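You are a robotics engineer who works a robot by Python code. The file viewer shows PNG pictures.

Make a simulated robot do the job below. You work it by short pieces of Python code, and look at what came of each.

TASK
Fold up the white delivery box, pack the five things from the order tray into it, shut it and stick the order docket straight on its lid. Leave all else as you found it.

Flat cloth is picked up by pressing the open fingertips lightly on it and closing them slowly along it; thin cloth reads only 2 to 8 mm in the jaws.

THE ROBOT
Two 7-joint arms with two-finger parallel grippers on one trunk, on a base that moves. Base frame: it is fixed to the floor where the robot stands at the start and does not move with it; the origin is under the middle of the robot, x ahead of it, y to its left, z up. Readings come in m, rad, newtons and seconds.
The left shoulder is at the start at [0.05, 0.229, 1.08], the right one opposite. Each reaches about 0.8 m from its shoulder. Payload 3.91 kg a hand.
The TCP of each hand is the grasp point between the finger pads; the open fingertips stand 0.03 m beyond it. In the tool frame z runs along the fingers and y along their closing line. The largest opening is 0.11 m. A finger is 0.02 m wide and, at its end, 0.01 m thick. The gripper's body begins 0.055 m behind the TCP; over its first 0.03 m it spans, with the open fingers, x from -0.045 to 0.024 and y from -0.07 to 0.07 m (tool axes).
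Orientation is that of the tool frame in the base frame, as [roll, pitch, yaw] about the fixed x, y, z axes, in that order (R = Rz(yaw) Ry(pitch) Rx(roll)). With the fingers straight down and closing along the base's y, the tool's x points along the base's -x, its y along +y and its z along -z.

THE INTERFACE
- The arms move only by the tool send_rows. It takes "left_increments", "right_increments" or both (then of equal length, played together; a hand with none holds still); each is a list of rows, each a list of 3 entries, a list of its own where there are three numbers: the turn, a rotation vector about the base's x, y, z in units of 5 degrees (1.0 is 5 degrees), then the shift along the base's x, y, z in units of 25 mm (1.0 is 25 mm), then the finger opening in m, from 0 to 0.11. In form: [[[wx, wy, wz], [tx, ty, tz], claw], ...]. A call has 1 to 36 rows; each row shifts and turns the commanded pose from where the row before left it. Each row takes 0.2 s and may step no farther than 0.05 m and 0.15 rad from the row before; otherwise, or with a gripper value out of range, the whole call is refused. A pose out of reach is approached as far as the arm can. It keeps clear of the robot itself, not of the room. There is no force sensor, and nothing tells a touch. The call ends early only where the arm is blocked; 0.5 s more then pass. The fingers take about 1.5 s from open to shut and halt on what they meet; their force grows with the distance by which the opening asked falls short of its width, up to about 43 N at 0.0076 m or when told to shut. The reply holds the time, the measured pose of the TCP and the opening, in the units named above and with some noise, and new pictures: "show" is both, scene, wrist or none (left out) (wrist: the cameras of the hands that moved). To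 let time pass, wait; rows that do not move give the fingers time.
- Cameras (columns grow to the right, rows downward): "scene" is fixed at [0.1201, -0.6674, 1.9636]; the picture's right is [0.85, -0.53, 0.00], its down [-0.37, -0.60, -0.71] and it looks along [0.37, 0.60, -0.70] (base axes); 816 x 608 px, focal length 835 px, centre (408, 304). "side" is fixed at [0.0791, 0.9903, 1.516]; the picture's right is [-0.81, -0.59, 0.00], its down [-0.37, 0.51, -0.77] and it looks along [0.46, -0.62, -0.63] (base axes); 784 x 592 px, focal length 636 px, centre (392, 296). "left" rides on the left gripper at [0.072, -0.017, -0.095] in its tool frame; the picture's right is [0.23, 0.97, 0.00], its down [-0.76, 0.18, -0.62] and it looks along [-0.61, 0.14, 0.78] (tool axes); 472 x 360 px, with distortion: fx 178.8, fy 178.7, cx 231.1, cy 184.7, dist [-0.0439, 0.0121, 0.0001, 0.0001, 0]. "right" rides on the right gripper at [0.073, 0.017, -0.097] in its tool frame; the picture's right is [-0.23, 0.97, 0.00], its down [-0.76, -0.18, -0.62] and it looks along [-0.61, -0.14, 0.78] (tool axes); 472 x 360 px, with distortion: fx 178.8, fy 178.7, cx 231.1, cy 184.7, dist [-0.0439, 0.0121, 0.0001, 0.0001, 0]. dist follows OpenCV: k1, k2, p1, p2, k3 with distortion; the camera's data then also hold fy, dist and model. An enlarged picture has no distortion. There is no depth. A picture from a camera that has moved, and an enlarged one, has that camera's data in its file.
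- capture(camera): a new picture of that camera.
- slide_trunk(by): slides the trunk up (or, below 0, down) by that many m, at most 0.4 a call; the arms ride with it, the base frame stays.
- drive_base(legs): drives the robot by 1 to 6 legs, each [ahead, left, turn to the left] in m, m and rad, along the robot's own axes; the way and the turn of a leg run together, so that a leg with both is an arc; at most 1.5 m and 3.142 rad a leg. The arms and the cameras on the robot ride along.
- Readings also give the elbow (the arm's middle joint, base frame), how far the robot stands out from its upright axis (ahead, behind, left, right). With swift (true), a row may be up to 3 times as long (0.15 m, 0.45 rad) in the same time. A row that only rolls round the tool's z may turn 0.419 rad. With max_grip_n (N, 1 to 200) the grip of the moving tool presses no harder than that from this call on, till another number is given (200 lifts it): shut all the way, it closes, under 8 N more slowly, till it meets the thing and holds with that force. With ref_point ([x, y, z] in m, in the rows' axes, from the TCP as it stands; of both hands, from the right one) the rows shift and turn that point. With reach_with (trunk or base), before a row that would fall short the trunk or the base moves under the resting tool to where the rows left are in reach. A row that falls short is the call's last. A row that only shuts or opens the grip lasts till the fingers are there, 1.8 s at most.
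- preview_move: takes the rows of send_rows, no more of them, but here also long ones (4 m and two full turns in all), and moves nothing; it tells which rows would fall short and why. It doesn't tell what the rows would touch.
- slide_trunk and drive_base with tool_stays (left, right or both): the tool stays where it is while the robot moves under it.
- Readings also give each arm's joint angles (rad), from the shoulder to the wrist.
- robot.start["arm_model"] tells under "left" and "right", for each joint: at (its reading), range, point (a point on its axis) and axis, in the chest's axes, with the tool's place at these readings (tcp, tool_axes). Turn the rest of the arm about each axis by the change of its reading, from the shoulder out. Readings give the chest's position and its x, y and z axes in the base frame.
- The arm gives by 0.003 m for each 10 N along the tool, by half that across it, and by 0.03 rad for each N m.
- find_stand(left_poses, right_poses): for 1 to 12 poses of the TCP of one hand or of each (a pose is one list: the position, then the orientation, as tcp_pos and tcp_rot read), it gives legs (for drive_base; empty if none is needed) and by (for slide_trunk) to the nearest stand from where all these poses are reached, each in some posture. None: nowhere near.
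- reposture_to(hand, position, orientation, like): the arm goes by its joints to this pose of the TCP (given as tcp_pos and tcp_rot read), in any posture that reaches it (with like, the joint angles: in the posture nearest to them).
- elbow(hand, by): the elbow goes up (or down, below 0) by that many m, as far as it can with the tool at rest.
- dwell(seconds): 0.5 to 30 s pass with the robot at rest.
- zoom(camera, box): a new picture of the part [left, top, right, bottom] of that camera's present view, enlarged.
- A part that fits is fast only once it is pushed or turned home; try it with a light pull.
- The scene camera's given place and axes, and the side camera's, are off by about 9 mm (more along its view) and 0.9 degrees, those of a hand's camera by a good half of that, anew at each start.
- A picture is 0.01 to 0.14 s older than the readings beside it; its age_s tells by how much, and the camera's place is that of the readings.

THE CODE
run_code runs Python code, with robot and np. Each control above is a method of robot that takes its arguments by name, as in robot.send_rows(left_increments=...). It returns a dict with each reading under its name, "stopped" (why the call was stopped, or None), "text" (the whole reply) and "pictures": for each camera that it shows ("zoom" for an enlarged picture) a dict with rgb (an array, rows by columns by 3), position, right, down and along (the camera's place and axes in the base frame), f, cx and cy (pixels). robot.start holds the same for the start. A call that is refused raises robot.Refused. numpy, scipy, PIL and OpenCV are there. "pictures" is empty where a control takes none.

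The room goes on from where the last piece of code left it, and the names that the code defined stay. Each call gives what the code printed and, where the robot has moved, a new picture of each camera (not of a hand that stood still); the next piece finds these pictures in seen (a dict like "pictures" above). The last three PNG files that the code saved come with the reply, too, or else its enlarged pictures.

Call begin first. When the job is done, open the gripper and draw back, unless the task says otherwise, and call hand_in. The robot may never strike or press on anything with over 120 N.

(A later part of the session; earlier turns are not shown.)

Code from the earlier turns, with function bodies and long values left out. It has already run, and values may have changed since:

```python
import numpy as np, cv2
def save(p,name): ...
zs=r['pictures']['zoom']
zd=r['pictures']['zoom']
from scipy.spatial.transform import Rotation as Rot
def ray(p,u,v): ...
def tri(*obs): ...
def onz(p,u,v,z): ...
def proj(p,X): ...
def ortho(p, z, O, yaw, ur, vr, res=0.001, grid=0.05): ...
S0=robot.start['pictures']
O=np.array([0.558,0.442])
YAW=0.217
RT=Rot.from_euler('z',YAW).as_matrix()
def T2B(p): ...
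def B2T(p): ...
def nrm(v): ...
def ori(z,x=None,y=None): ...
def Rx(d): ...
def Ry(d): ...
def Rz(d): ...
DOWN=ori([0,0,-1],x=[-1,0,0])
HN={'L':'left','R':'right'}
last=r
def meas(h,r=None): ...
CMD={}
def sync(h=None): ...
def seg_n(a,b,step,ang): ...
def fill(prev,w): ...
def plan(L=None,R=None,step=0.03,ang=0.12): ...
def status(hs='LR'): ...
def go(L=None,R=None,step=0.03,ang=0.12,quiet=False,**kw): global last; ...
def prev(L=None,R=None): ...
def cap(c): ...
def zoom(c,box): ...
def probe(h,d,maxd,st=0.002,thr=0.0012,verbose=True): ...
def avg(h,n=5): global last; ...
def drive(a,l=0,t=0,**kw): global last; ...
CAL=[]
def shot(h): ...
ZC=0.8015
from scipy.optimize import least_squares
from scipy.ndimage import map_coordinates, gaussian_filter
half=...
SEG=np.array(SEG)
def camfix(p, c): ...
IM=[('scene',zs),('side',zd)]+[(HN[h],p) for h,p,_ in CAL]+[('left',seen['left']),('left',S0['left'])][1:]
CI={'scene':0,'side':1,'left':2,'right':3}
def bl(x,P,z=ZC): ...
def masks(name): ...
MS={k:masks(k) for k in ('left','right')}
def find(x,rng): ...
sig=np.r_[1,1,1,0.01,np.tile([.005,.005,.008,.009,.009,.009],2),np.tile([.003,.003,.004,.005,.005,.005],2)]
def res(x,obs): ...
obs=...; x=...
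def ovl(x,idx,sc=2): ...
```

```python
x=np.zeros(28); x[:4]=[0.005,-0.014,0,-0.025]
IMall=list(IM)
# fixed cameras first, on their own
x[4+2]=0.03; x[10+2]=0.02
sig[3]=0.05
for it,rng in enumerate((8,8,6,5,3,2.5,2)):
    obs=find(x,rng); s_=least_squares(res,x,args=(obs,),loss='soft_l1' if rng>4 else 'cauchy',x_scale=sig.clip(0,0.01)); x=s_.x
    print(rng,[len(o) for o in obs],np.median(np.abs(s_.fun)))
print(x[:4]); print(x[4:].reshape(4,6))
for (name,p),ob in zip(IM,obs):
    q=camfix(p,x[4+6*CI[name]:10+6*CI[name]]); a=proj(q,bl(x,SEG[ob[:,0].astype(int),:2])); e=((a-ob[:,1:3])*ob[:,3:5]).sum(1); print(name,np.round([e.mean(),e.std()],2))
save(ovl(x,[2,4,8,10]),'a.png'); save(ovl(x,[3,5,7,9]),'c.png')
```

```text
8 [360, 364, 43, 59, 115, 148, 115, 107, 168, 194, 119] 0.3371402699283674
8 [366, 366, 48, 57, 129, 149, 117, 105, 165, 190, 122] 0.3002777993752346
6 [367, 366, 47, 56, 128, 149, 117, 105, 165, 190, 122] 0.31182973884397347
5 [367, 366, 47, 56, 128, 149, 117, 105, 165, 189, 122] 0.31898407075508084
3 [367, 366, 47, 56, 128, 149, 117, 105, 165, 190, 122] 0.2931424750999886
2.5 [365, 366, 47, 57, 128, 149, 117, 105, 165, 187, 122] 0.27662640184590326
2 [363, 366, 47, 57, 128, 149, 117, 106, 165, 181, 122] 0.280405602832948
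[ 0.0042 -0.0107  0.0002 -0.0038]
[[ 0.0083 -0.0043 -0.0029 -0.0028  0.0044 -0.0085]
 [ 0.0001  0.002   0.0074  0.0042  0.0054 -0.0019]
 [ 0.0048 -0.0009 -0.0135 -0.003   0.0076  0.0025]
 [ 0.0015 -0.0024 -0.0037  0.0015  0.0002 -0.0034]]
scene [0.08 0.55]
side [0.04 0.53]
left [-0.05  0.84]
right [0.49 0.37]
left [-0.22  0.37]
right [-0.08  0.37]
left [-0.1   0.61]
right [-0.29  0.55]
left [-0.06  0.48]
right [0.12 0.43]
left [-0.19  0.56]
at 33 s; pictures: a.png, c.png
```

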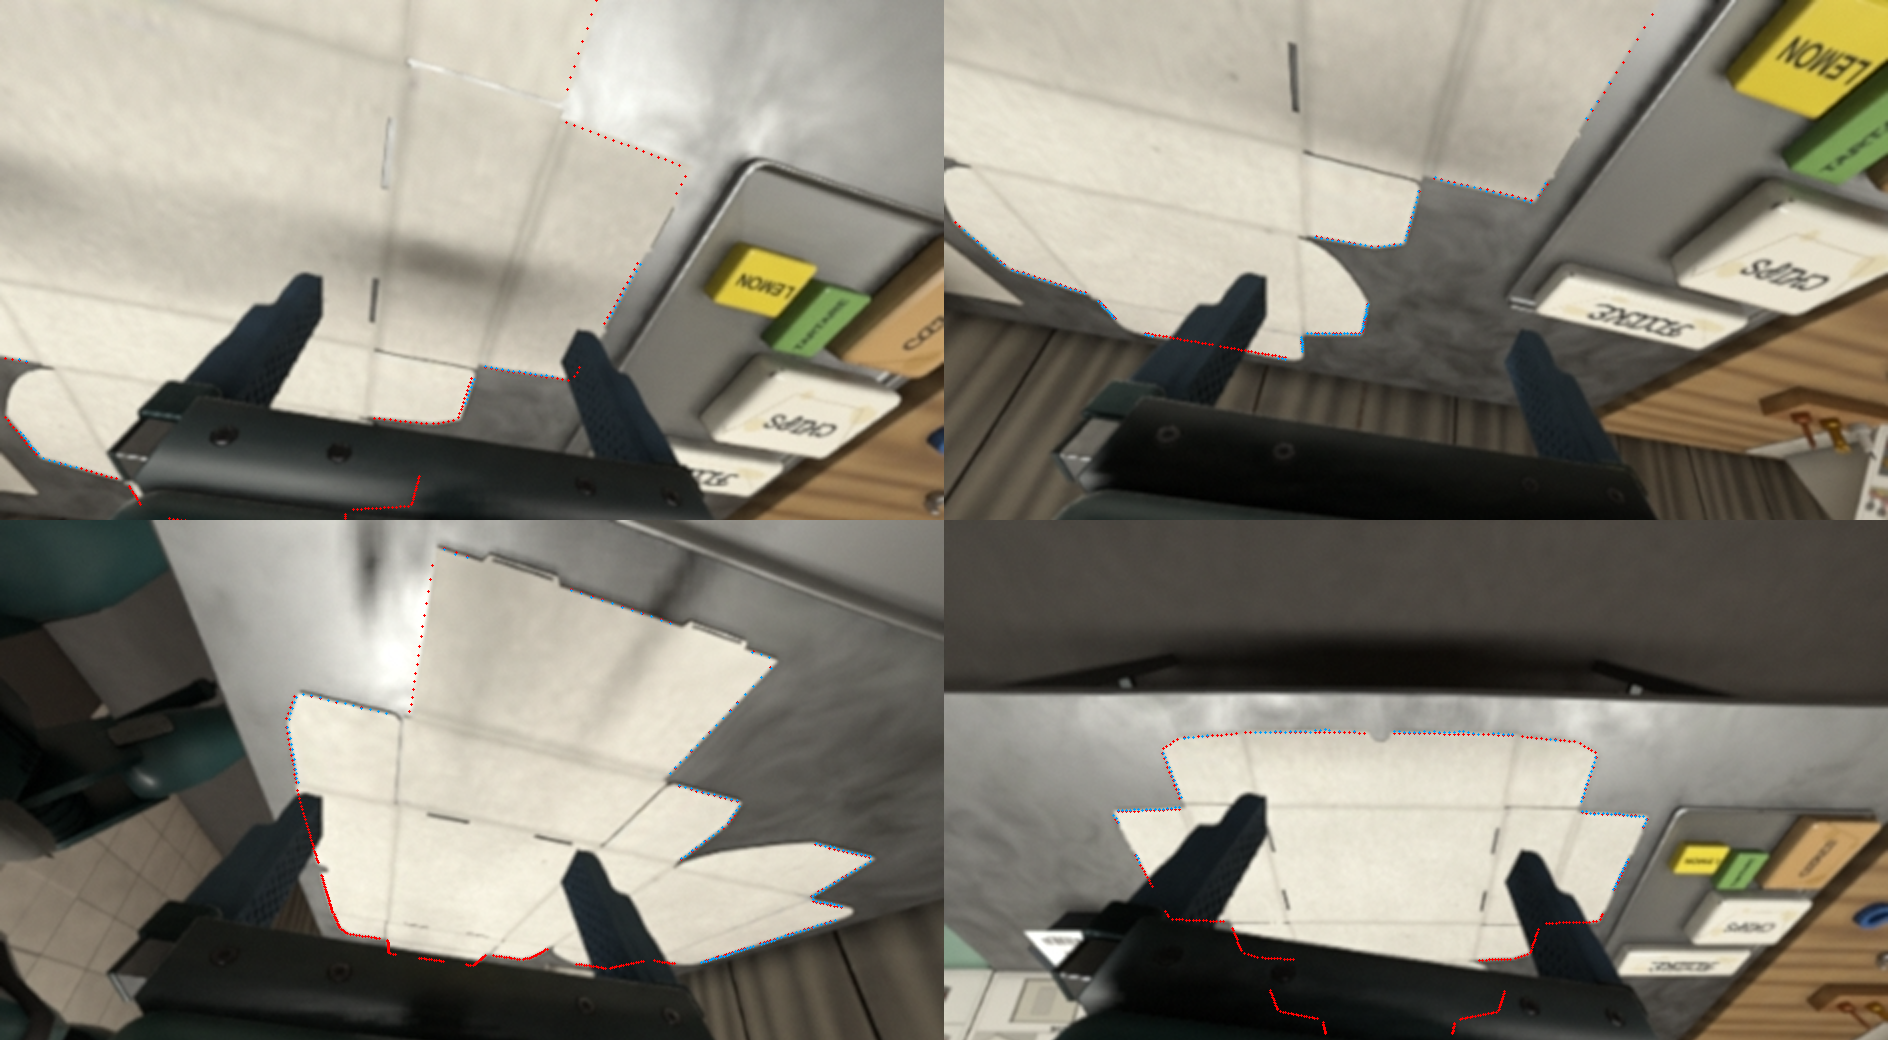

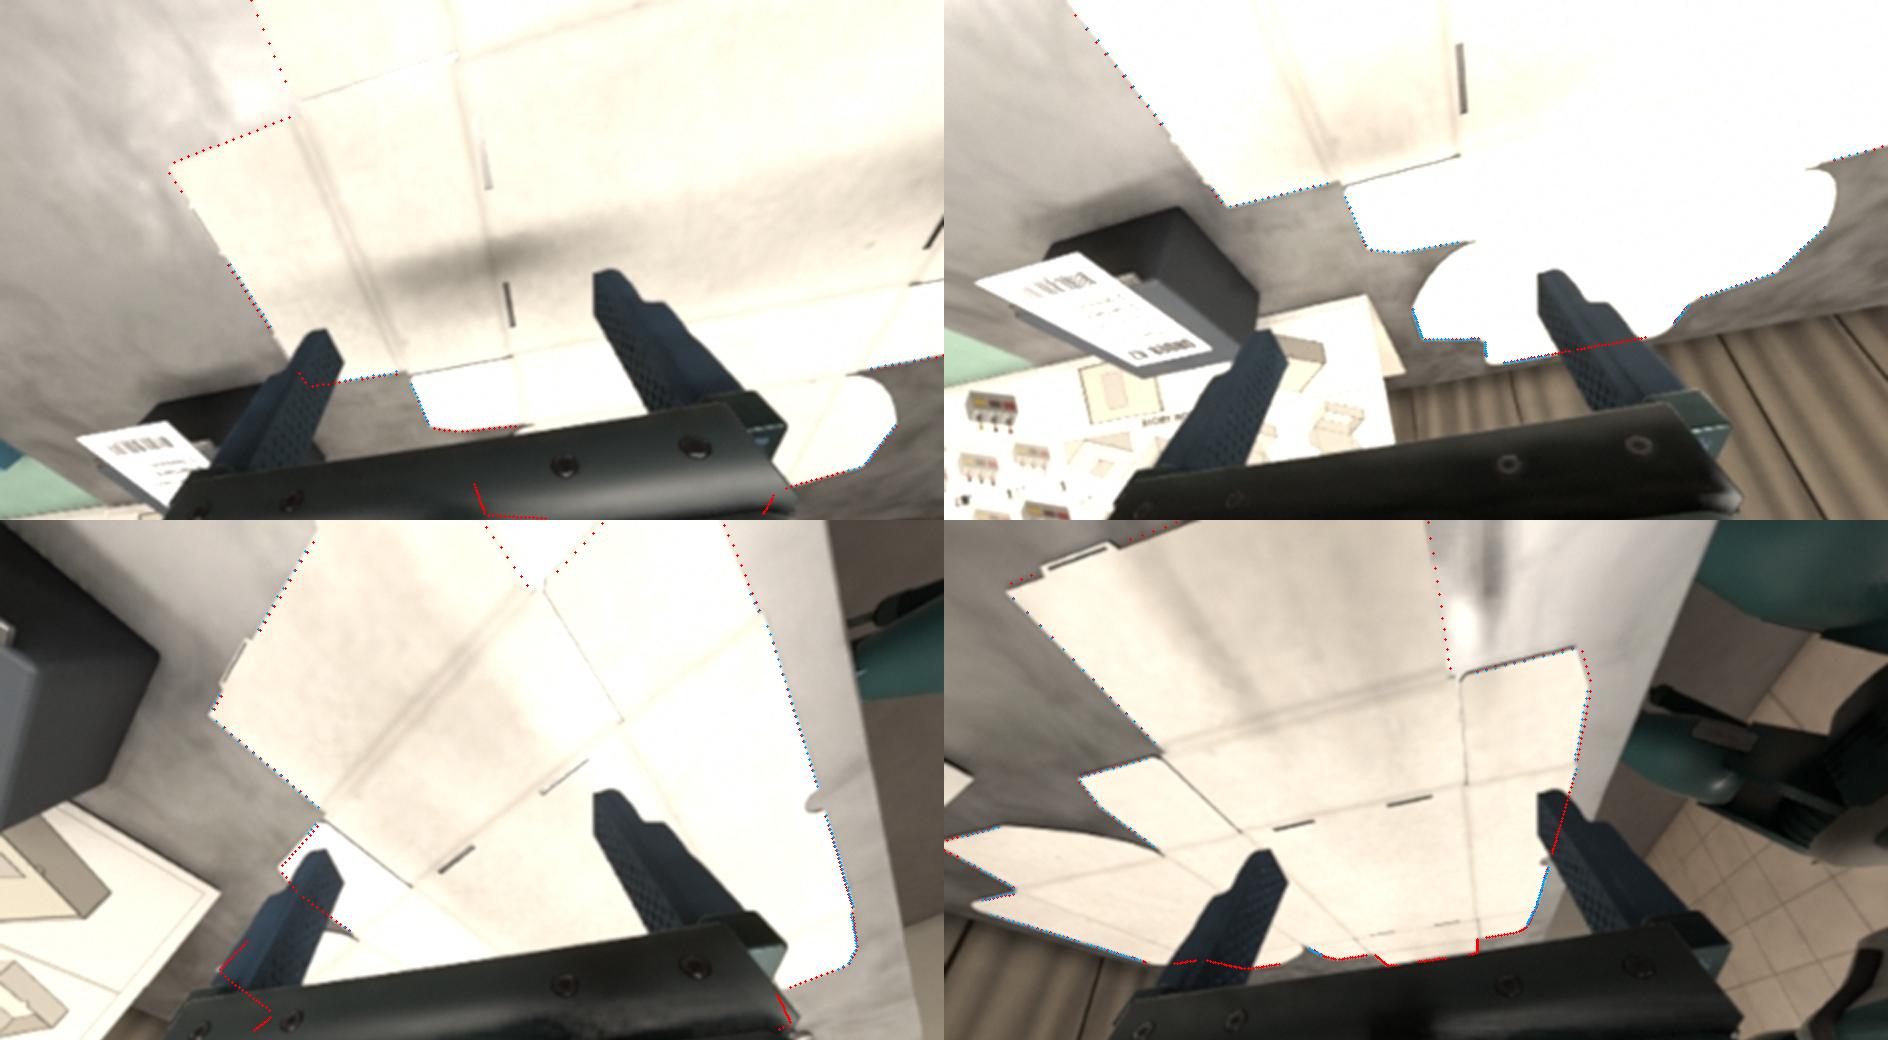

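```python
CX={k:x[4+6*i:10+6*i].copy() for k,i in CI.items()}
def calT(name,p):
    q=camfix(p,CX[name]); q['position']=B2T(q['position'])
    for k in('right','down','along'): q[k]=RT.T@q[k]
    q['name']=name; return q
def P(name): return calT(name,cap(name))
def Z(name,box): return calT(name,zoom(name,box))
FIX={k:calT(k,S0[k]) for k in('scene','side')}
def Zat(name,X,rad):
    q=FIX[name] if name in FIX else P(name)
    c=proj(q,X)[0]; d=(np.array(X)-q['position'])@q['along']; h=rad*q['f']/d; H,W=q['rgb'].shape[:2]; w=h*W/H
    w=min(w,W/2);h=min(h,H/2)
    c=[np.clip(c[0],w,W-w),np.clip(c[1],h,H-h)]
    return Z(name,[c[0]-w,c[1]-h,c[0]+w,c[1]+h])
SC=0.9962/1000
def mir(pl,s): return [(a,s*b) for a,b in pl]
PAN={'base':(None,None,None,[(-91.5,-144),(91.5,-144),(91.5,144),(-91.5,144)]),
 'F':('base',(-91.5,0),(0,1,0),[(-91.5,-140.5),(-91.5,140.5),(-174,140.5),(-174,11),(-168,9),(-164,0),(-168,-9),(-174,-11),(-174,-140.5)]),
 'B':('base',(91.5,0),(0,-1,0),[(91.5,-140.5),(91.5,140.5),(174,140.5),(174,-140.5)]),
 'lid':('B',(174,0),(0,-1,0),[(174,-132.2),(174,132.2),(353,132.2),(353,-132.2)]),
 'tuck':('lid',(353,0),(0,-1,0),[(353,-128),(353,128),(408,128),(423,121),(430,106),(430,-106),(423,-121),(408,-128)])}
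for s,n in((1,'L'),(-1,'R')):
    ear=[(94.5,140.5),(94.5,224),(99,228.6),(157.5,228.6),(169,204),(173,140.5)]
    PAN['eB'+n]=('B',(0,s*140.5),(s,0,0),mir(ear,s))
    PAN['eF'+n]=('F',(0,s*140.5),(s,0,0),mir([(-a,b) for a,b in ear],s))
    PAN['w'+n]=('lid',(0,s*132.2),(s,0,0),mir([(177,132.2),(179,145),(186,158),(198,171),(222,189),(252.5,207),(321.5,207),(348,132.2)],s))
    PAN['S'+n]=('base',(0,s*144),(s,0,0),mir([(-93,144),(93,144),(93,226.3),(-93,226.3)],s))
    PAN['sp'+n]=('S'+n,(0,s*226.3),(s,0,0),mir([(-89.5,226.3),(89.5,226.3),(89.5,233.6),(-89.5,233.6)],s))
    PAN['I'+n]=('sp'+n,(0,s*233.6),(s,0,0),mir([(-89.5,233.6),(89.5,233.6),(86,316),(66,316),(64,319.3),(33,319.3),(31,316),(-31,316),(-33,319.3),(-64,319.3),(-66,316),(-86,316)],s))
BOX={'u':0.0042,'v':-0.0107,'th':0.0,'z':0.8008,'rx':0.,'ry':0.}
for k in PAN:
    if k!='base': BOX[k]=0.
def frame(k,B=None):
    B=B or BOX
    par,pt,ax,_=PAN[k]
    if par is None: return Rz(B['th'])@Ry(B['ry'])@Rx(B['rx']),np.array([B['u'],B['v'],B['z']])
    R0,t0=frame(par,B); Rk=Rot.from_rotvec(np.array(ax)*np.radians(B[k])).as_matrix(); c=np.array([pt[0],pt[1],0])*SC
    return R0@Rk,t0+R0@(c-Rk@c)
def bp(k,a,b,h=0,B=None):
    R_,t=frame(k,B); return R_@np.array([a*SC,b*SC,h/1000])+t
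def poly(k,B=None):
    R_,t=frame(k,B); Q=np.array(PAN[k][3])*SC; return np.c_[Q,np.zeros(len(Q))]@R_.T+t
def line(im,q,A,B_,col,sc=1):
    X=np.linspace(A,B_,12); ok=((X-q['position'])@q['along'])/np.linalg.norm(X-q['position'],axis=1)>0.4
    if ok.sum()<2: return
    a=(proj(q,X[ok])+.5)*sc-.5
    cv2.polylines(im,[np.int32(np.round(a*16))],False,col,1,cv2.LINE_AA,4)
def draw(q,box=True,hands='',B=None,sc=1,only=None):
    im=q['rgb'].copy()
    if sc!=1: im=cv2.resize(im,None,fx=sc,fy=sc,interpolation=cv2.INTER_CUBIC)
    if box:
        for k in (only or PAN):
            X=poly(k,B)
            for i in range(len(X)): line(im,q,X[i],X[(i+1)%len(X)],(255,0,0),sc)
    for h in hands:
        p,R_,o=meas(h)
        for s in(1,-1):
            C=[p+R_@np.array([a,s*(o/2+b),c]) for c in(0.03,-0.04) for a,b in((-.01,0),(.01,0),(.01,.01),(-.01,.01))]
            for i in range(4):
                line(im,q,C[i],C[(i+1)%4],(0,255,0),sc); line(im,q,C[i],C[i+4],(0,255,0),sc)
    return im
save(draw(Zat('side',meas('R')[0],0.08),hands='R'),'a.png')
save(draw(Zat('scene',meas('L')[0],0.09),hands='L'),'b.png')
save(np.hstack([draw(P('left'),hands='L',sc=2),draw(P('right'),hands='R',sc=2)]),'c.png')
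```

```text
at 33 s; pictures: a.png, b.png, c.png
```

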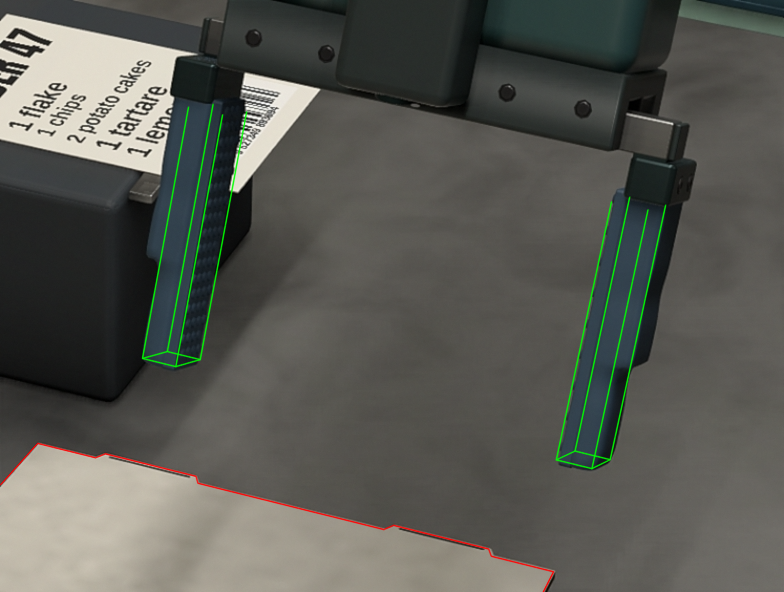

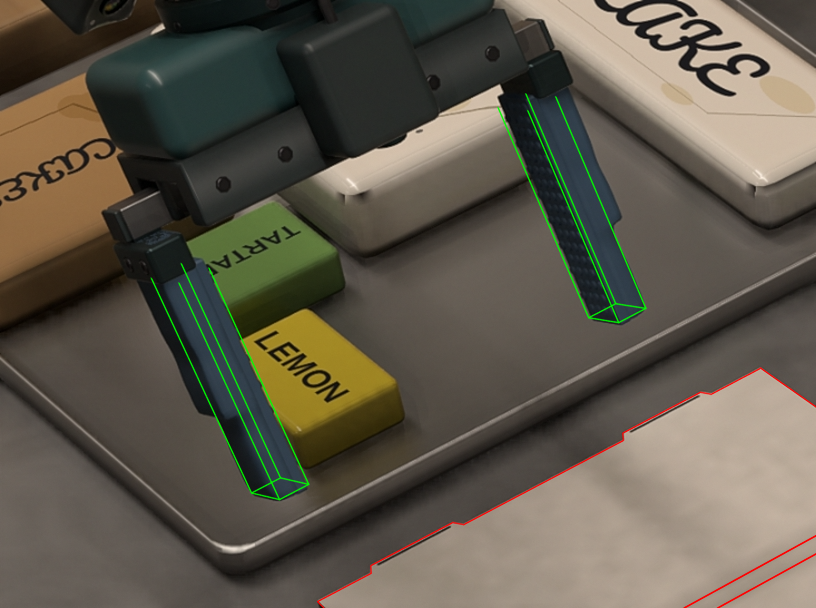

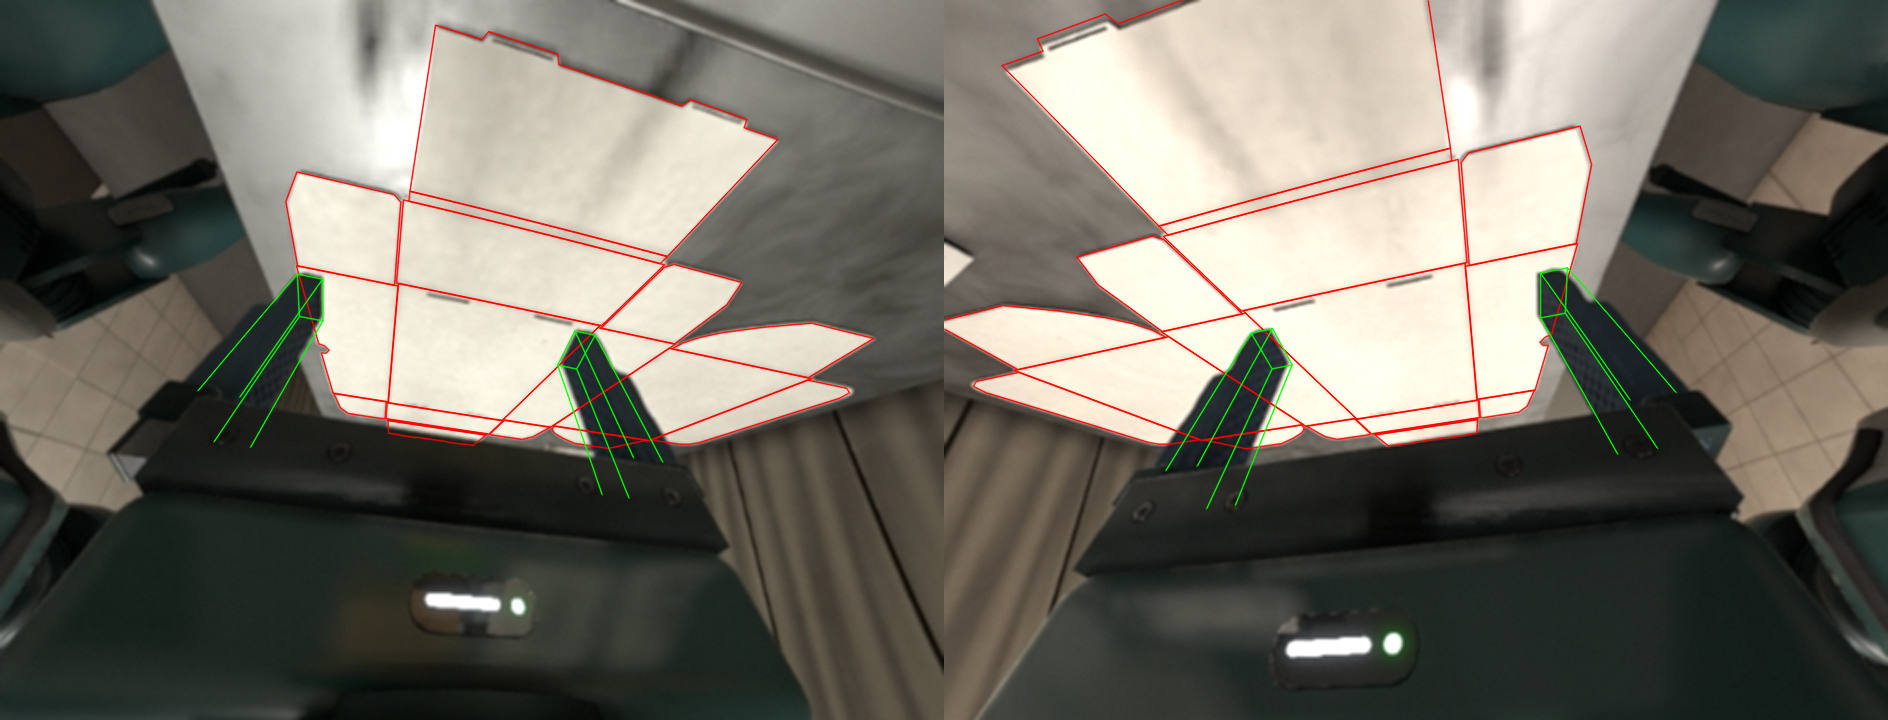

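```python
def trim(hs='LR',n=8):
    E={h:[] for h in hs};W={h:[] for h in hs}
    for i in range(n):
        d=np.array([0.0015,0.0015,0.0015])*(1 if i%2==0 else -1)
        go(**{h:[(CMD[h][0]+d,)] for h in hs},quiet=True)
        for h in hs:
            p,R_,o=meas(h); E[h].append(p-CMD[h][0]); W[h].append(Rot.from_matrix(R_@CMD[h][1].T).as_rotvec())
    for h in hs:
        e=np.mean(E[h],0); w=np.mean(W[h],0); CMD[h][0]=CMD[h][0]+e; CMD[h][1]=Rot.from_rotvec(w).as_matrix()@CMD[h][1]
        print('trim',h,np.round(e*1000,1),np.round(np.degrees(w),2),'sd',np.round(np.std(E[h],0)*1000,1))
MM=np.diag([1,-1,1.])
def mR(R_): return MM@R_@MM
OUT={'L':Rz(-90)@DOWN,'R':Rz(90)@DOWN}   # camera outward, closing along u
go(L=[([-0.20,0.42,1.05],DOWN)],R=[([-0.20,-0.42,1.05],DOWN)])
trim()
REF={'scene':P('scene'),'side':P('side')}
tray_s=Zat('scene',[0.05,0.46,0.81],0.13); save(tray_s,'a.png')
pr_s=Zat('scene',[0.14,-0.42,0.85],0.09); save(pr_s,'b.png')
pr_d=Zat('side',[0.14,-0.42,0.85],0.09); save(pr_d,'c.png')
```

```text
L p [-0.2029  0.4256  1.0531] err mm [-2.9  5.6  3.1] deg [-0.1 -0.2 -0.1] open 0.1099 q [ 0.44  1.62  0.1   2.04  1.88 -2.02  0.53]
R p [-0.1989 -0.4229  1.0508] err mm [ 1.1 -2.9  0.8] deg [-0.   0.1 -0.2] open 0.1103 q [ 0.43  2.04 -0.18  2.02  2.08 -1.63  0.34]
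trim L [-2.7  5.2  3.2] [-0.02 -0.19 -0.17] sd [0.6 0.4 0.7]
trim R [ 0.8 -1.1  1.3] [-0.08 -0.06 -0.08] sd [1.2 0.7 0.5]
at 41 s; pictures: scene, right, left, side, a.png, b.png, c.png
```

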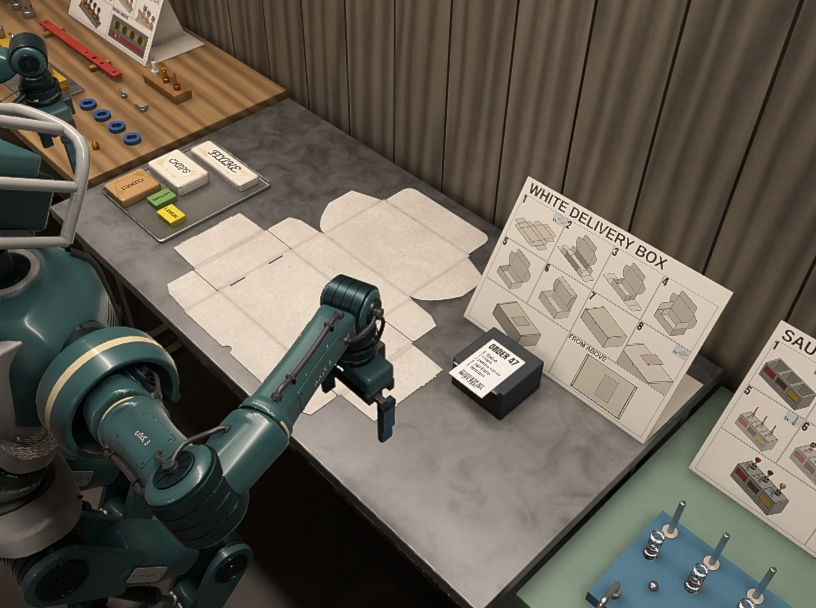

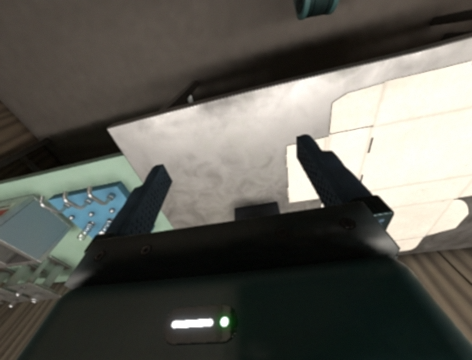

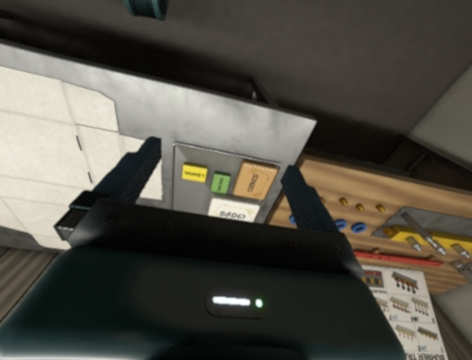

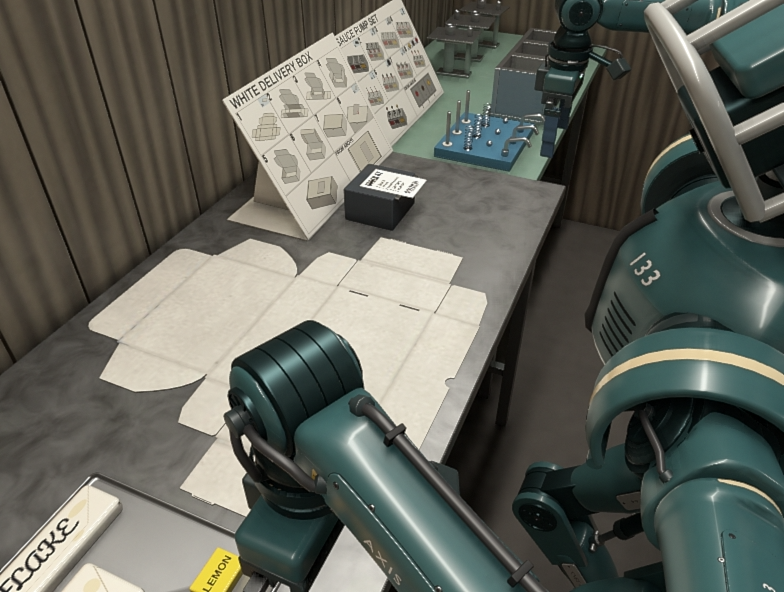

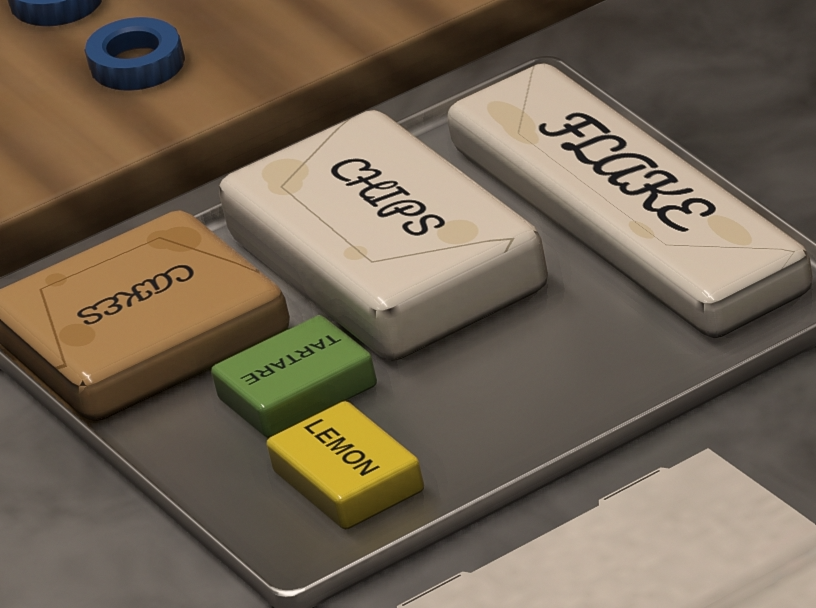

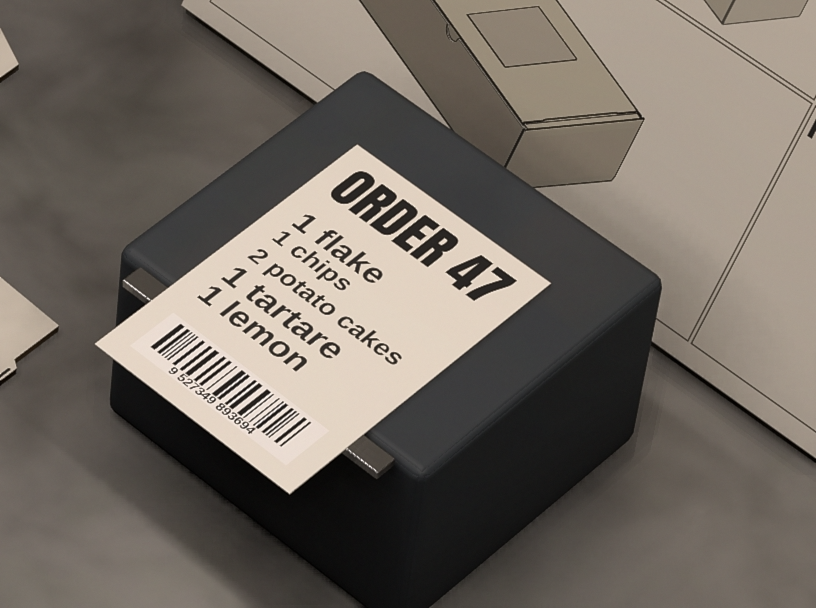

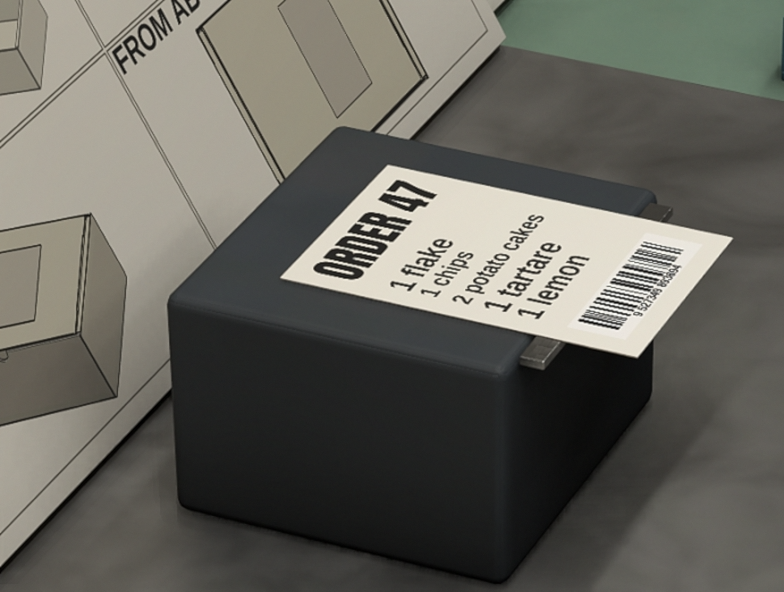

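```python
for n,a,b in [('dk far-left',(357,145),(280,279)),('dk far-right',(551,283),(389,165)),('dk near-left',(95,344),(638,358)),('dk near-right',(290,494),(733,237)),
              ('pr far-left',(364,70),(167,303)),('pr far right',(662,279),(340,126)),('pr nl',(122,253),(505,378)),('pr nr',(421,477),(657,194))]:
    print(n,*tri((pr_s,*a),(pr_d,*b)))
for n,a in [('tray nr',(283,598)),('tray fl',(545,58))]: print(n,onz(tray_s,*a,0.81))
for a in [(545,465),(300,130)]: pass
print('table edge',onz(REF['side'],560,200,0.8),onz(REF['side'],440,470,0.8),onz(REF['scene'],470,600,0.8))
TIP=0.03
def tcp_for(pt,R_,tool_pt): return np.array(pt,float)-R_@np.array(tool_pt,float)
# left: hold pose; right: outer pad 3 mm before the front edge
go(L=[([-0.05,0.25,0.95],OUT['L'],0.07),([0.03,0.075,0.86],OUT['L'],0.07)],R=[([-0.13,-0.25,0.95],OUT['R'],0.11),([-0.125,-0.085,0.86],Ry(-2)@OUT['R'],0.11)])
```

```text
dk far-left [ 0.159  -0.3788  0.8732] 0.00017081522423783227
dk far-right [ 0.1585 -0.4549  0.8739] 0.00028820168387010044
dk near-left [ 0.0453 -0.3792  0.8735] 0.0004675083541441653
dk near-right [ 0.0453 -0.4554  0.8741] 0.0002293674194566699
pr far-left [ 0.186  -0.3577  0.87  ] 0.0003274748392818937
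pr far right [ 0.1848 -0.4754  0.872 ] 0.0002858169887572618
pr nl [ 0.0782 -0.3586  0.8703] 0.0006305405622350408
pr nr [ 0.078  -0.4756  0.8715] 0.00042274628981160776
tray nr [-0.0943  0.332   0.81  ]
tray fl [0.1978 0.5767 0.81  ]
table edge [-0.2065 -0.6165  0.8   ] [-0.2073  0.1427  0.8   ] [-0.1978 -0.6617  0.8   ]
L p [-0.0146  0.1696  0.9098] err mm [-44.6  94.6  49.8] deg [ 0.  -0.2  0.4] open 0.0699 q [-1.15  2.56  1.04  1.66  1.9  -1.27 -0.64]
R p [-0.1268 -0.1662  0.9028] err mm [ -1.8 -81.2  42.8] deg [-0.1  1.   0.1] open 0.1103 q [-0.85  2.48  0.77  2.15  1.9  -1.04 -0.39]
at 45 s; pictures: scene, right, left, side
```

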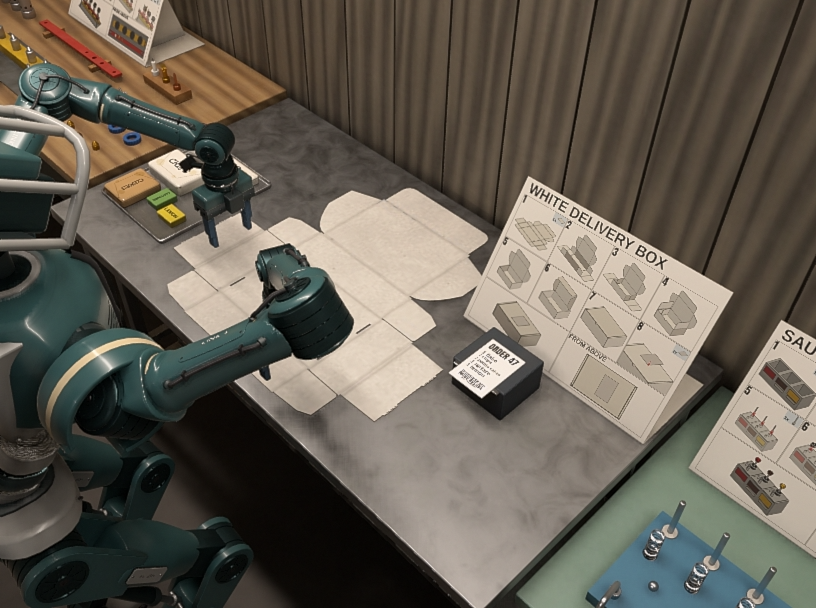

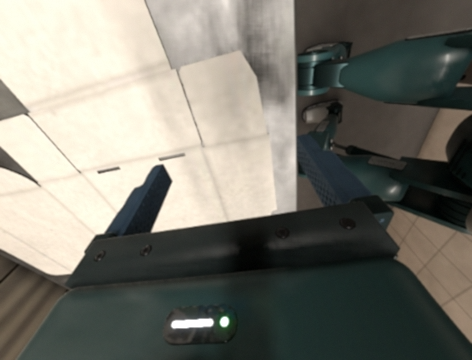

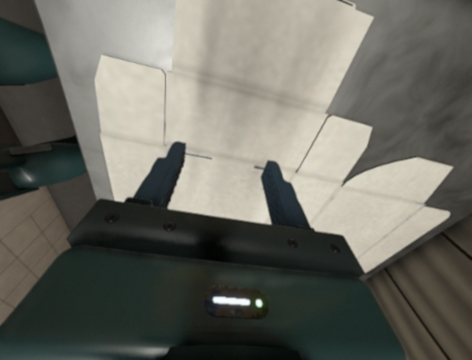

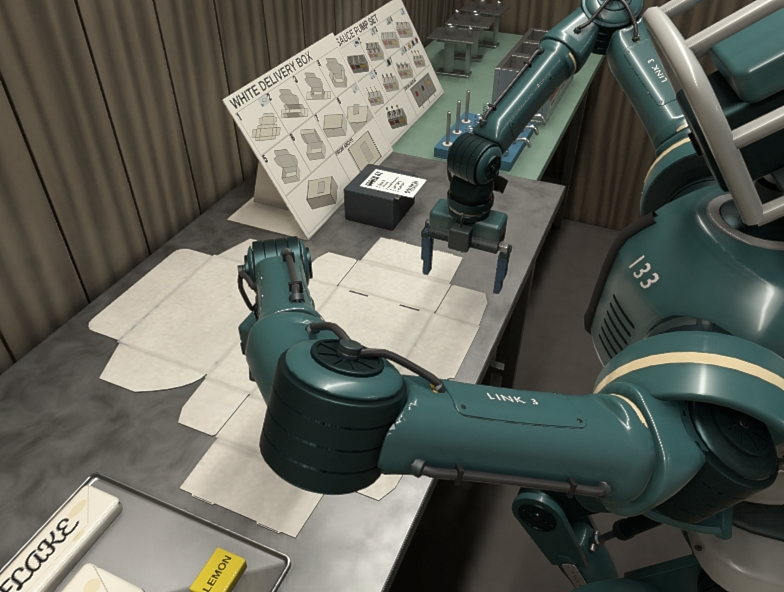

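```python
print(last['text']); print(last.keys())
```

```text
time: 45.3
left_tcp_pos: [0.5072, 0.6045, 0.9098]
left_tcp_rot: [3.138, 0.0, 1.795]
left_opening: 0.0699
left_joint angles: [-1.152, 2.562, 1.042, 1.66, 1.904, -1.267, -0.635]
left_elbow: [0.2771, 0.7785, 1.1822]
left hand out of reach, approached as far as the arm can: row 18 (row 18: joint 1, 2 at its end (1 is at the shoulder); short by 0.01 m and 0.0 rad)
right_tcp_pos: [0.47, 0.2524, 0.9028]
right_tcp_rot: [-3.125, -0.002, -1.352]
right_opening: 0.1103
right_joint angles: [-0.852, 2.482, 0.771, 2.152, 1.899, -1.042, -0.389]
right_elbow: [0.4004, -0.0051, 1.2404]
left joints allow a turn about the tool's z of: [2.269, -3.491]
right joints allow a turn about the tool's z of: [3.316, -2.618]
trunk travel left (down, up): [-0.303, 0.2]
robot x, y, heading: [0.0683, 0.3361, 0.225]
stands out: [0.542, 0.295, 0.457, 0.48]
chest position: [0.0673, 0.3379, 1.0826]
chest axes: [[0.9752, 0.2214, 0.0004], [-0.2214, 0.9752, 0.0001], [-0.0004, -0.0002, 1.0]]
dict_keys(['stopped', 'text', 'time', 'left_tcp_pos', 'left_tcp_rot', 'left_opening', 'left_joint angles', 'left_elbow', 'left hand out of reach, approached as far as the arm can', 'right_tcp_pos', 'right_tcp_rot', 'right_opening', 'right_joint angles', 'right_elbow', "left joints allow a turn about the tool's z of", "right joints allow a turn about the tool's z of", 'trunk travel left (down, up)', 'robot x, y, heading', 'stands out', 'chest position', 'chest axes', 'pictures'])
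at 45 s; pictures: none, as the robot has not moved
```

```python
AM={h:{k:np.array(v) for k,v in robot.start['arm_model'][HN[h]].items()} for h in 'LR'}
def chest():
    return B2T(last['chest position']), RT.T@np.array(last['chest axes']).T
def fk(h,q,ch=None,full=False):
    m=AM[h]; R_=np.eye(3); t=np.zeros(3); pts=[]; axs=[]
    for i in range(7):
        pts.append(R_@m['point'][i]+t); axs.append(R_@m['axis'][i])
        Rk=Rot.from_rotvec(nrm(m['axis'][i])*(q[i]-m['at'][i])).as_matrix(); t=t+R_@(m['point'][i]-Rk@m['point'][i]); R_=R_@Rk
    c,C=ch or chest()
    p=C@(R_@m['tcp']+t)+c; Rt=C@R_@m['tool_axes'].T
    if full: return p,Rt,np.array(pts)@C.T+c,np.array(axs)@C.T
    return p,Rt
def ik(h,p,R_,q0,ch=None,it=80,null=0.05):
    q=np.array(q0,float); lo,hi=AM[h]['range'].T; mid=(lo+hi)/2; ch=ch or chest()
    for k in range(it):
        pp,Rt,pts,axs=fk(h,q,ch,True); e=np.r_[p-pp,0.3*Rot.from_matrix(R_@Rt.T).as_rotvec()]
        J=np.vstack([np.cross(axs,pp-pts).T,0.3*axs.T]); Ji=J.T@np.linalg.inv(J@J.T+1e-4*np.eye(6))
        g=-(np.maximum(0,0.45-(hi-q))**2-np.maximum(0,0.45-(q-lo))**2)*10
        dq=Ji@e+(np.eye(7)-np.linalg.pinv(J)@J)@g*null*(k<it-8)
        dq*=min(1,0.3/np.abs(dq).max()) if np.abs(dq).max()>0 else 1
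        q=np.clip(q+dq,lo,hi)
    return q,np.linalg.norm(e),np.minimum(hi-q,q-lo).min(),pts
def qnow(h): return np.array(last[HN[h]+'_joint angles'])
for h in 'LR': print(fk(h,qnow(h))[0],meas(h)[0])
def go(L=None,R=None,step=0.03,ang=0.12,quiet=False,**kw):
    global last
    rows,poses=plan(L,R,step,ang)
    n=len(next(iter(rows.values())))
    for i in range(0,n,36):
        a={HN[k]+'_increments':rows[k][i:i+36] for k in rows}
        last=robot.send_rows(**a,**kw)
        for k in rows: CMD[k]=list(poses[k][min(i+36,n)-1])
        odd=[k for k in last if ('reach' in k or 'short' in k or 'block' in k or 'clear' in k or 'itself' in k)]
        big=[k for k in rows if np.linalg.norm(meas(k)[0]-CMD[k][0])>0.02]
        if last['stopped'] or odd or big:
            print('STOPPED:',last['stopped'],[(k,last[k]) for k in odd],big); status(rows.keys())
            for k in rows:
                sync(k); CMD[k][2]=CMD[k][2]
            raise RuntimeError('move ended early')
    if not quiet: status(rows.keys())
    return True
sync()
c,C=chest()
for dz in (0,0.1,0.19):
  for du in (0,-0.06):
    ch=(c+[du,0,dz],C); out=[]
    for p_,R_ in [([0.03,0.075,0.83],OUT['L']),([-0.13,0.075,0.83],OUT['L']),([0.0,0.3,0.83],DOWN),([0.0,0.0,0.95],DOWN),([0.12,0.2,0.83],DOWN)]:
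        q,e,mg,pts=ik('L',np.array(p_),R_,[-0.5,1.5,0.5,1.7,1.8,-1.2,0],ch); out.append((round(e,3),round(mg,2)))
    print(dz,du,np.array(out).tolist(),np.round(q,2))
```

```text
[-0.0159  0.1706  0.9099] [-0.0146  0.1696  0.9098]
[-0.1277 -0.1674  0.9041] [-0.1268 -0.1662  0.9028]
0 0 [[0.19, 0.0], [0.094, 0.0], [0.0, 0.06], [0.203, 0.0], [0.193, 0.0]] [-1.15  2.57  0.81  1.02  2.18 -1.12  0.47]
0 -0.06 [[0.25, 0.0], [0.118, 0.0], [0.042, 0.0], [0.254, 0.0], [0.286, 0.0]] [-1.15  2.57  0.79  0.75  2.3  -1.18  0.32]
0.1 0 [[0.263, 0.0], [0.182, 0.0], [0.079, 0.0], [0.235, 0.0], [0.269, 0.0]] [-1.15  2.57  0.67  1.04  2.26 -0.89  0.45]
0.1 -0.06 [[0.315, 0.0], [0.201, 0.0], [0.152, 0.0], [0.282, 0.0], [0.348, 0.0]] [-1.15  2.57  0.66  0.8   2.39 -0.96  0.3 ]
0.19 0 [[0.346, 0.0], [0.278, 0.0], [0.204, 0.0], [0.288, 0.0], [0.354, 0.0]] [-1.15  2.57  0.57  1.05  2.32 -0.7   0.43]
0.19 -0.06 [[0.391, 0.0], [0.293, 0.0], [0.261, 0.0], [0.331, 0.0], [0.422, 0.0]] [-1.15  2.57  0.57  0.84  2.46 -0.77  0.28]
at 45 s; pictures: none, as the robot has not moved
```

```python
Q2=np.array([1.3,0.8,-1.3,1.7,1.6,-1.0,0.0])
for dz in (0,0.1,0.19):
  for du in (0,-0.06):
    ch=(c+[du,0,dz],C); out=[]
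    for p_,R_ in [([0.03,0.075,0.83],OUT['L']),([-0.13,0.075,0.83],OUT['L']),([0.0,0.3,0.83],DOWN),([0.0,0.0,0.95],DOWN),([0.12,0.2,0.83],DOWN),([-0.15,0.35,1.0],DOWN)]:
        q,e,mg,pts=ik('L',np.array(p_),R_,Q2,ch); out.append((round(e,3),round(mg,2)))
    print(dz,du,np.array(out).tolist(),np.round(q,2),pts[3])
```

```text
0 0 [[0.0, 0.52], [0.0, 0.49], [0.0, 0.52], [0.0, 0.37], [0.0, 0.52], [0.0, 0.19]] [ 1.92  1.36 -1.59  2.09  1.8  -1.82  0.75] [-0.3755  0.5327  1.1117]
0 -0.06 [[0.0, 0.53], [0.0, 0.5], [0.0, 0.52], [0.0, 0.36], [0.027, 0.0], [0.0, 0.25]] [ 1.96  1.2  -1.7   1.86  1.78 -1.76  0.67] [-0.3933  0.5161  1.1299]
0.1 0 [[0.0, 0.66], [0.0, 0.63], [0.0, 0.72], [0.0, 0.45], [0.0, 0.54], [0.0, 0.36]] [ 1.45  1.41 -1.42  2.15  1.58 -1.61  0.74] [-0.3855  0.5365  1.1775]
0.1 -0.06 [[0.0, 0.46], [0.0, 0.66], [0.0, 0.71], [0.0, 0.42], [0.046, 0.0], [0.0, 0.39]] [ 1.49  1.24 -1.45  1.93  1.56 -1.62  0.67] [-0.3967  0.5213  1.1754]
0.19 0 [[0.0, 0.55], [0.0, 0.77], [0.0, 0.89], [0.0, 0.52], [0.02, 0.0], [0.0, 0.4]] [ 1.25  1.38 -1.52  2.11  1.39 -1.38  0.74] [-0.3799  0.5344  1.2494]
0.19 -0.06 [[0.012, 0.01], [0.0, 0.76], [0.0, 0.78], [0.0, 0.37], [0.078, 0.0], [0.0, 0.59]] [ 1.3   1.22 -1.51  1.89  1.42 -1.41  0.67] [-0.394   0.5184  1.2399]
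at 45 s; pictures: none, as the robot has not moved
```

```python
def trunk(by,**kw):
    global last
    last=robot.slide_trunk(by=by,**kw)
    if last['stopped']: print('STOPPED',last['stopped'])
    sync(); print('chest',chest()[0])
def repost(h,p,R_,like=None):
    global last
    kw={} if like is None else {'like':[float(a) for a in like]}
    last=robot.reposture_to(hand=HN[h],position=list(map(float,T2B(p))),orientation=list(map(float,Rot.from_matrix(RT@R_).as_euler('xyz'))),**kw)
    if last['stopped']: print('STOPPED',last['stopped']); sync(h)
    else: CMD[h][0]=np.array(p,float); CMD[h][1]=R_
    status(h)
go(L=[([-0.15,0.33,0.96],Rz(-45)@DOWN)],R=[([-0.15,-0.33,0.96],Rz(45)@DOWN)])
trunk(0.10)
for h,s in (('L',1),('R',-1)):
    p_=np.array([-0.12,0.33*s,1.0]); R_=Rz(-45*s)@DOWN
    q,e,mg,pts=ik(h,p_,R_,Q2); print(q,e,mg)
    repost(h,p_,R_,q)
```

```text
L p [-0.1484  0.3301  0.9577] err mm [ 1.6  0.1 -2.3] deg [-0.2 -0.3 -0.1] open 0.0699 q [-0.63  1.88  0.74  2.16  1.83 -1.5  -0.02]
R p [-0.1481 -0.3321  0.9621] err mm [ 1.9 -2.1  2.1] deg [ 0.   0.2 -0.4] open 0.1103 q [-0.37  1.94  0.44  2.14  1.89 -1.42 -0.08]
chest [-0.5014  0.0038  1.1823]
[ 1.481   1.2833 -1.4427  2.0668  1.5684 -1.62   -0.0098] 1.3654607740453963e-16 0.38716349469618194
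L p [-0.1198  0.3307  0.9999] err mm [ 0.2  0.7 -0.1] deg [ 0.1  0.2 -0.2] open 0.0699 q [ 1.38  1.28 -1.35  2.07  1.54 -1.64 -0.01]
[ 1.4584  1.3181 -1.4337  2.0673  1.5595 -1.6087 -0.0321] 1.1673975253003698e-16 0.39838562445321246
R p [-0.1196 -0.3302  0.9997] err mm [ 0.4 -0.2 -0.3] deg [ 0.1 -0.3  0. ] open 0.1103 q [ 1.36  1.32 -1.32  2.07  1.55 -1.63 -0.04]
at 57 s; pictures: scene, right, left, side
```

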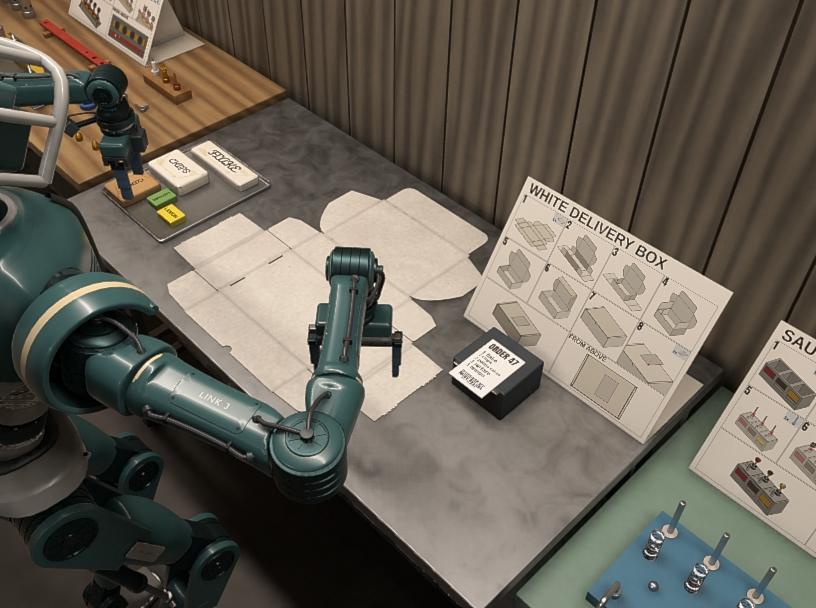

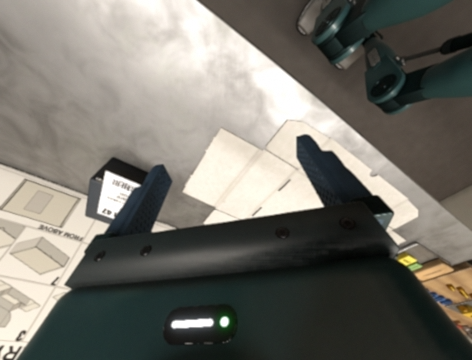

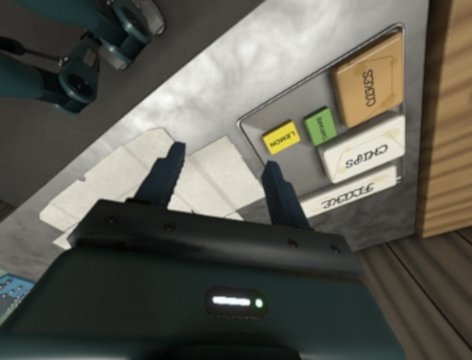

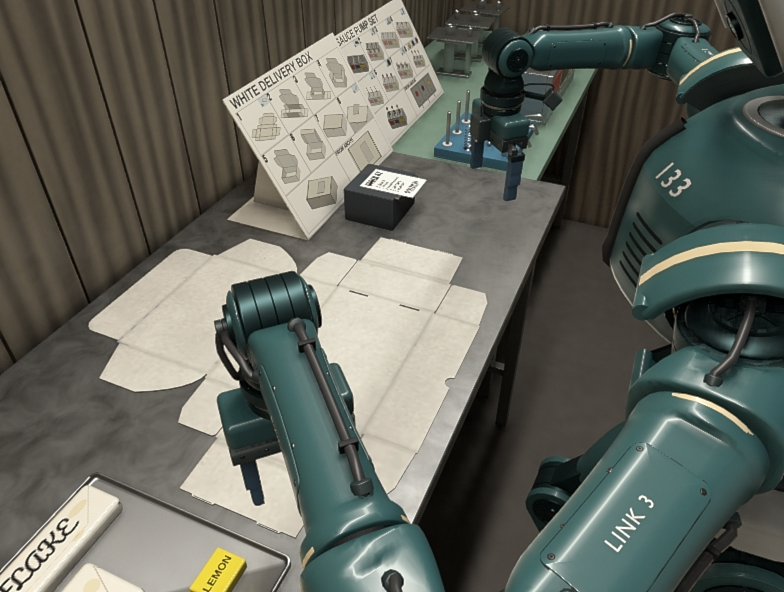

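```python
RF=Ry(-2)@OUT['R']
go(L=[([0.03,0.075,0.87],OUT['L'],0.07)],R=[([-0.119,-0.085,0.87],RF,0.11)])
trim()
go(L=[([0.03,0.075,0.836],)],R=[([-0.119,-0.085,0.838],)])
go(L=[([0.03,0.075,0.8275],)],R=[([-0.119,-0.085,0.832],)],step=0.002)
save(draw(Zat('side',[-0.15,-0.085,0.81],0.055),hands='R'),'a.png')
go(R=[(None,None,0.09)],max_grip_n=5)
save(Zat('side',[-0.15,-0.085,0.81],0.055),'b.png')
save(Z('right',[260,100,380,190]),'c.png')
```

```text
L p [0.0305 0.0736 0.8701] err mm [ 0.5 -1.4  0.1] deg [ 0.   0.1 -0.1] open 0.0699 q [ 1.3   0.28 -1.54  1.22  1.35 -1.44 -0.63]
R p [-0.1187 -0.0841  0.8696] err mm [ 0.3  0.9 -0.4] deg [ 0.1 -0.   0.2] open 0.1103 q [ 1.23  0.58 -1.6   1.96  1.19 -1.48 -0.17]
trim L [0.8 0.  0.7] [-0.06  0.09  0.01] sd [0.6 0.5 0.3]
trim R [0.3 0.1 0.8] [ 0.11 -0.04  0.1 ] sd [0.8 0.5 0.5]
L p [0.03   0.0745 0.8348] err mm [ 0.  -0.5 -1.2] deg [ 0. -0. -0.] open 0.0699 q [ 1.26  0.26 -1.59  1.16  1.33 -1.36 -0.65]
R p [-0.1197 -0.0849  0.8382] err mm [-0.7  0.1  0.2] deg [-0.1 -0.   0. ] open 0.1103 q [ 1.17  0.57 -1.63  1.91  1.12 -1.42 -0.18]
L p [0.0292 0.0754 0.8329] err mm [-0.8  0.4  5.4] deg [ 0. -0. -0.] open 0.0699 q [ 1.26  0.26 -1.58  1.15  1.33 -1.36 -0.66]
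R p [-0.1182 -0.0846  0.8315] err mm [ 0.8  0.4 -0.5] deg [0.1 0.  0. ] open 0.1103 q [ 1.16  0.56 -1.63  1.9   1.12 -1.41 -0.19]
R p [-0.1216 -0.0858  0.8308] err mm [-2.6 -0.8 -1.2] deg [-0.1  0.1 -0.1] open 0.0912 q [ 1.16  0.56 -1.64  1.9   1.12 -1.42 -0.18]
at 68 s; pictures: scene, right, left, side, a.png, b.png, c.png
```

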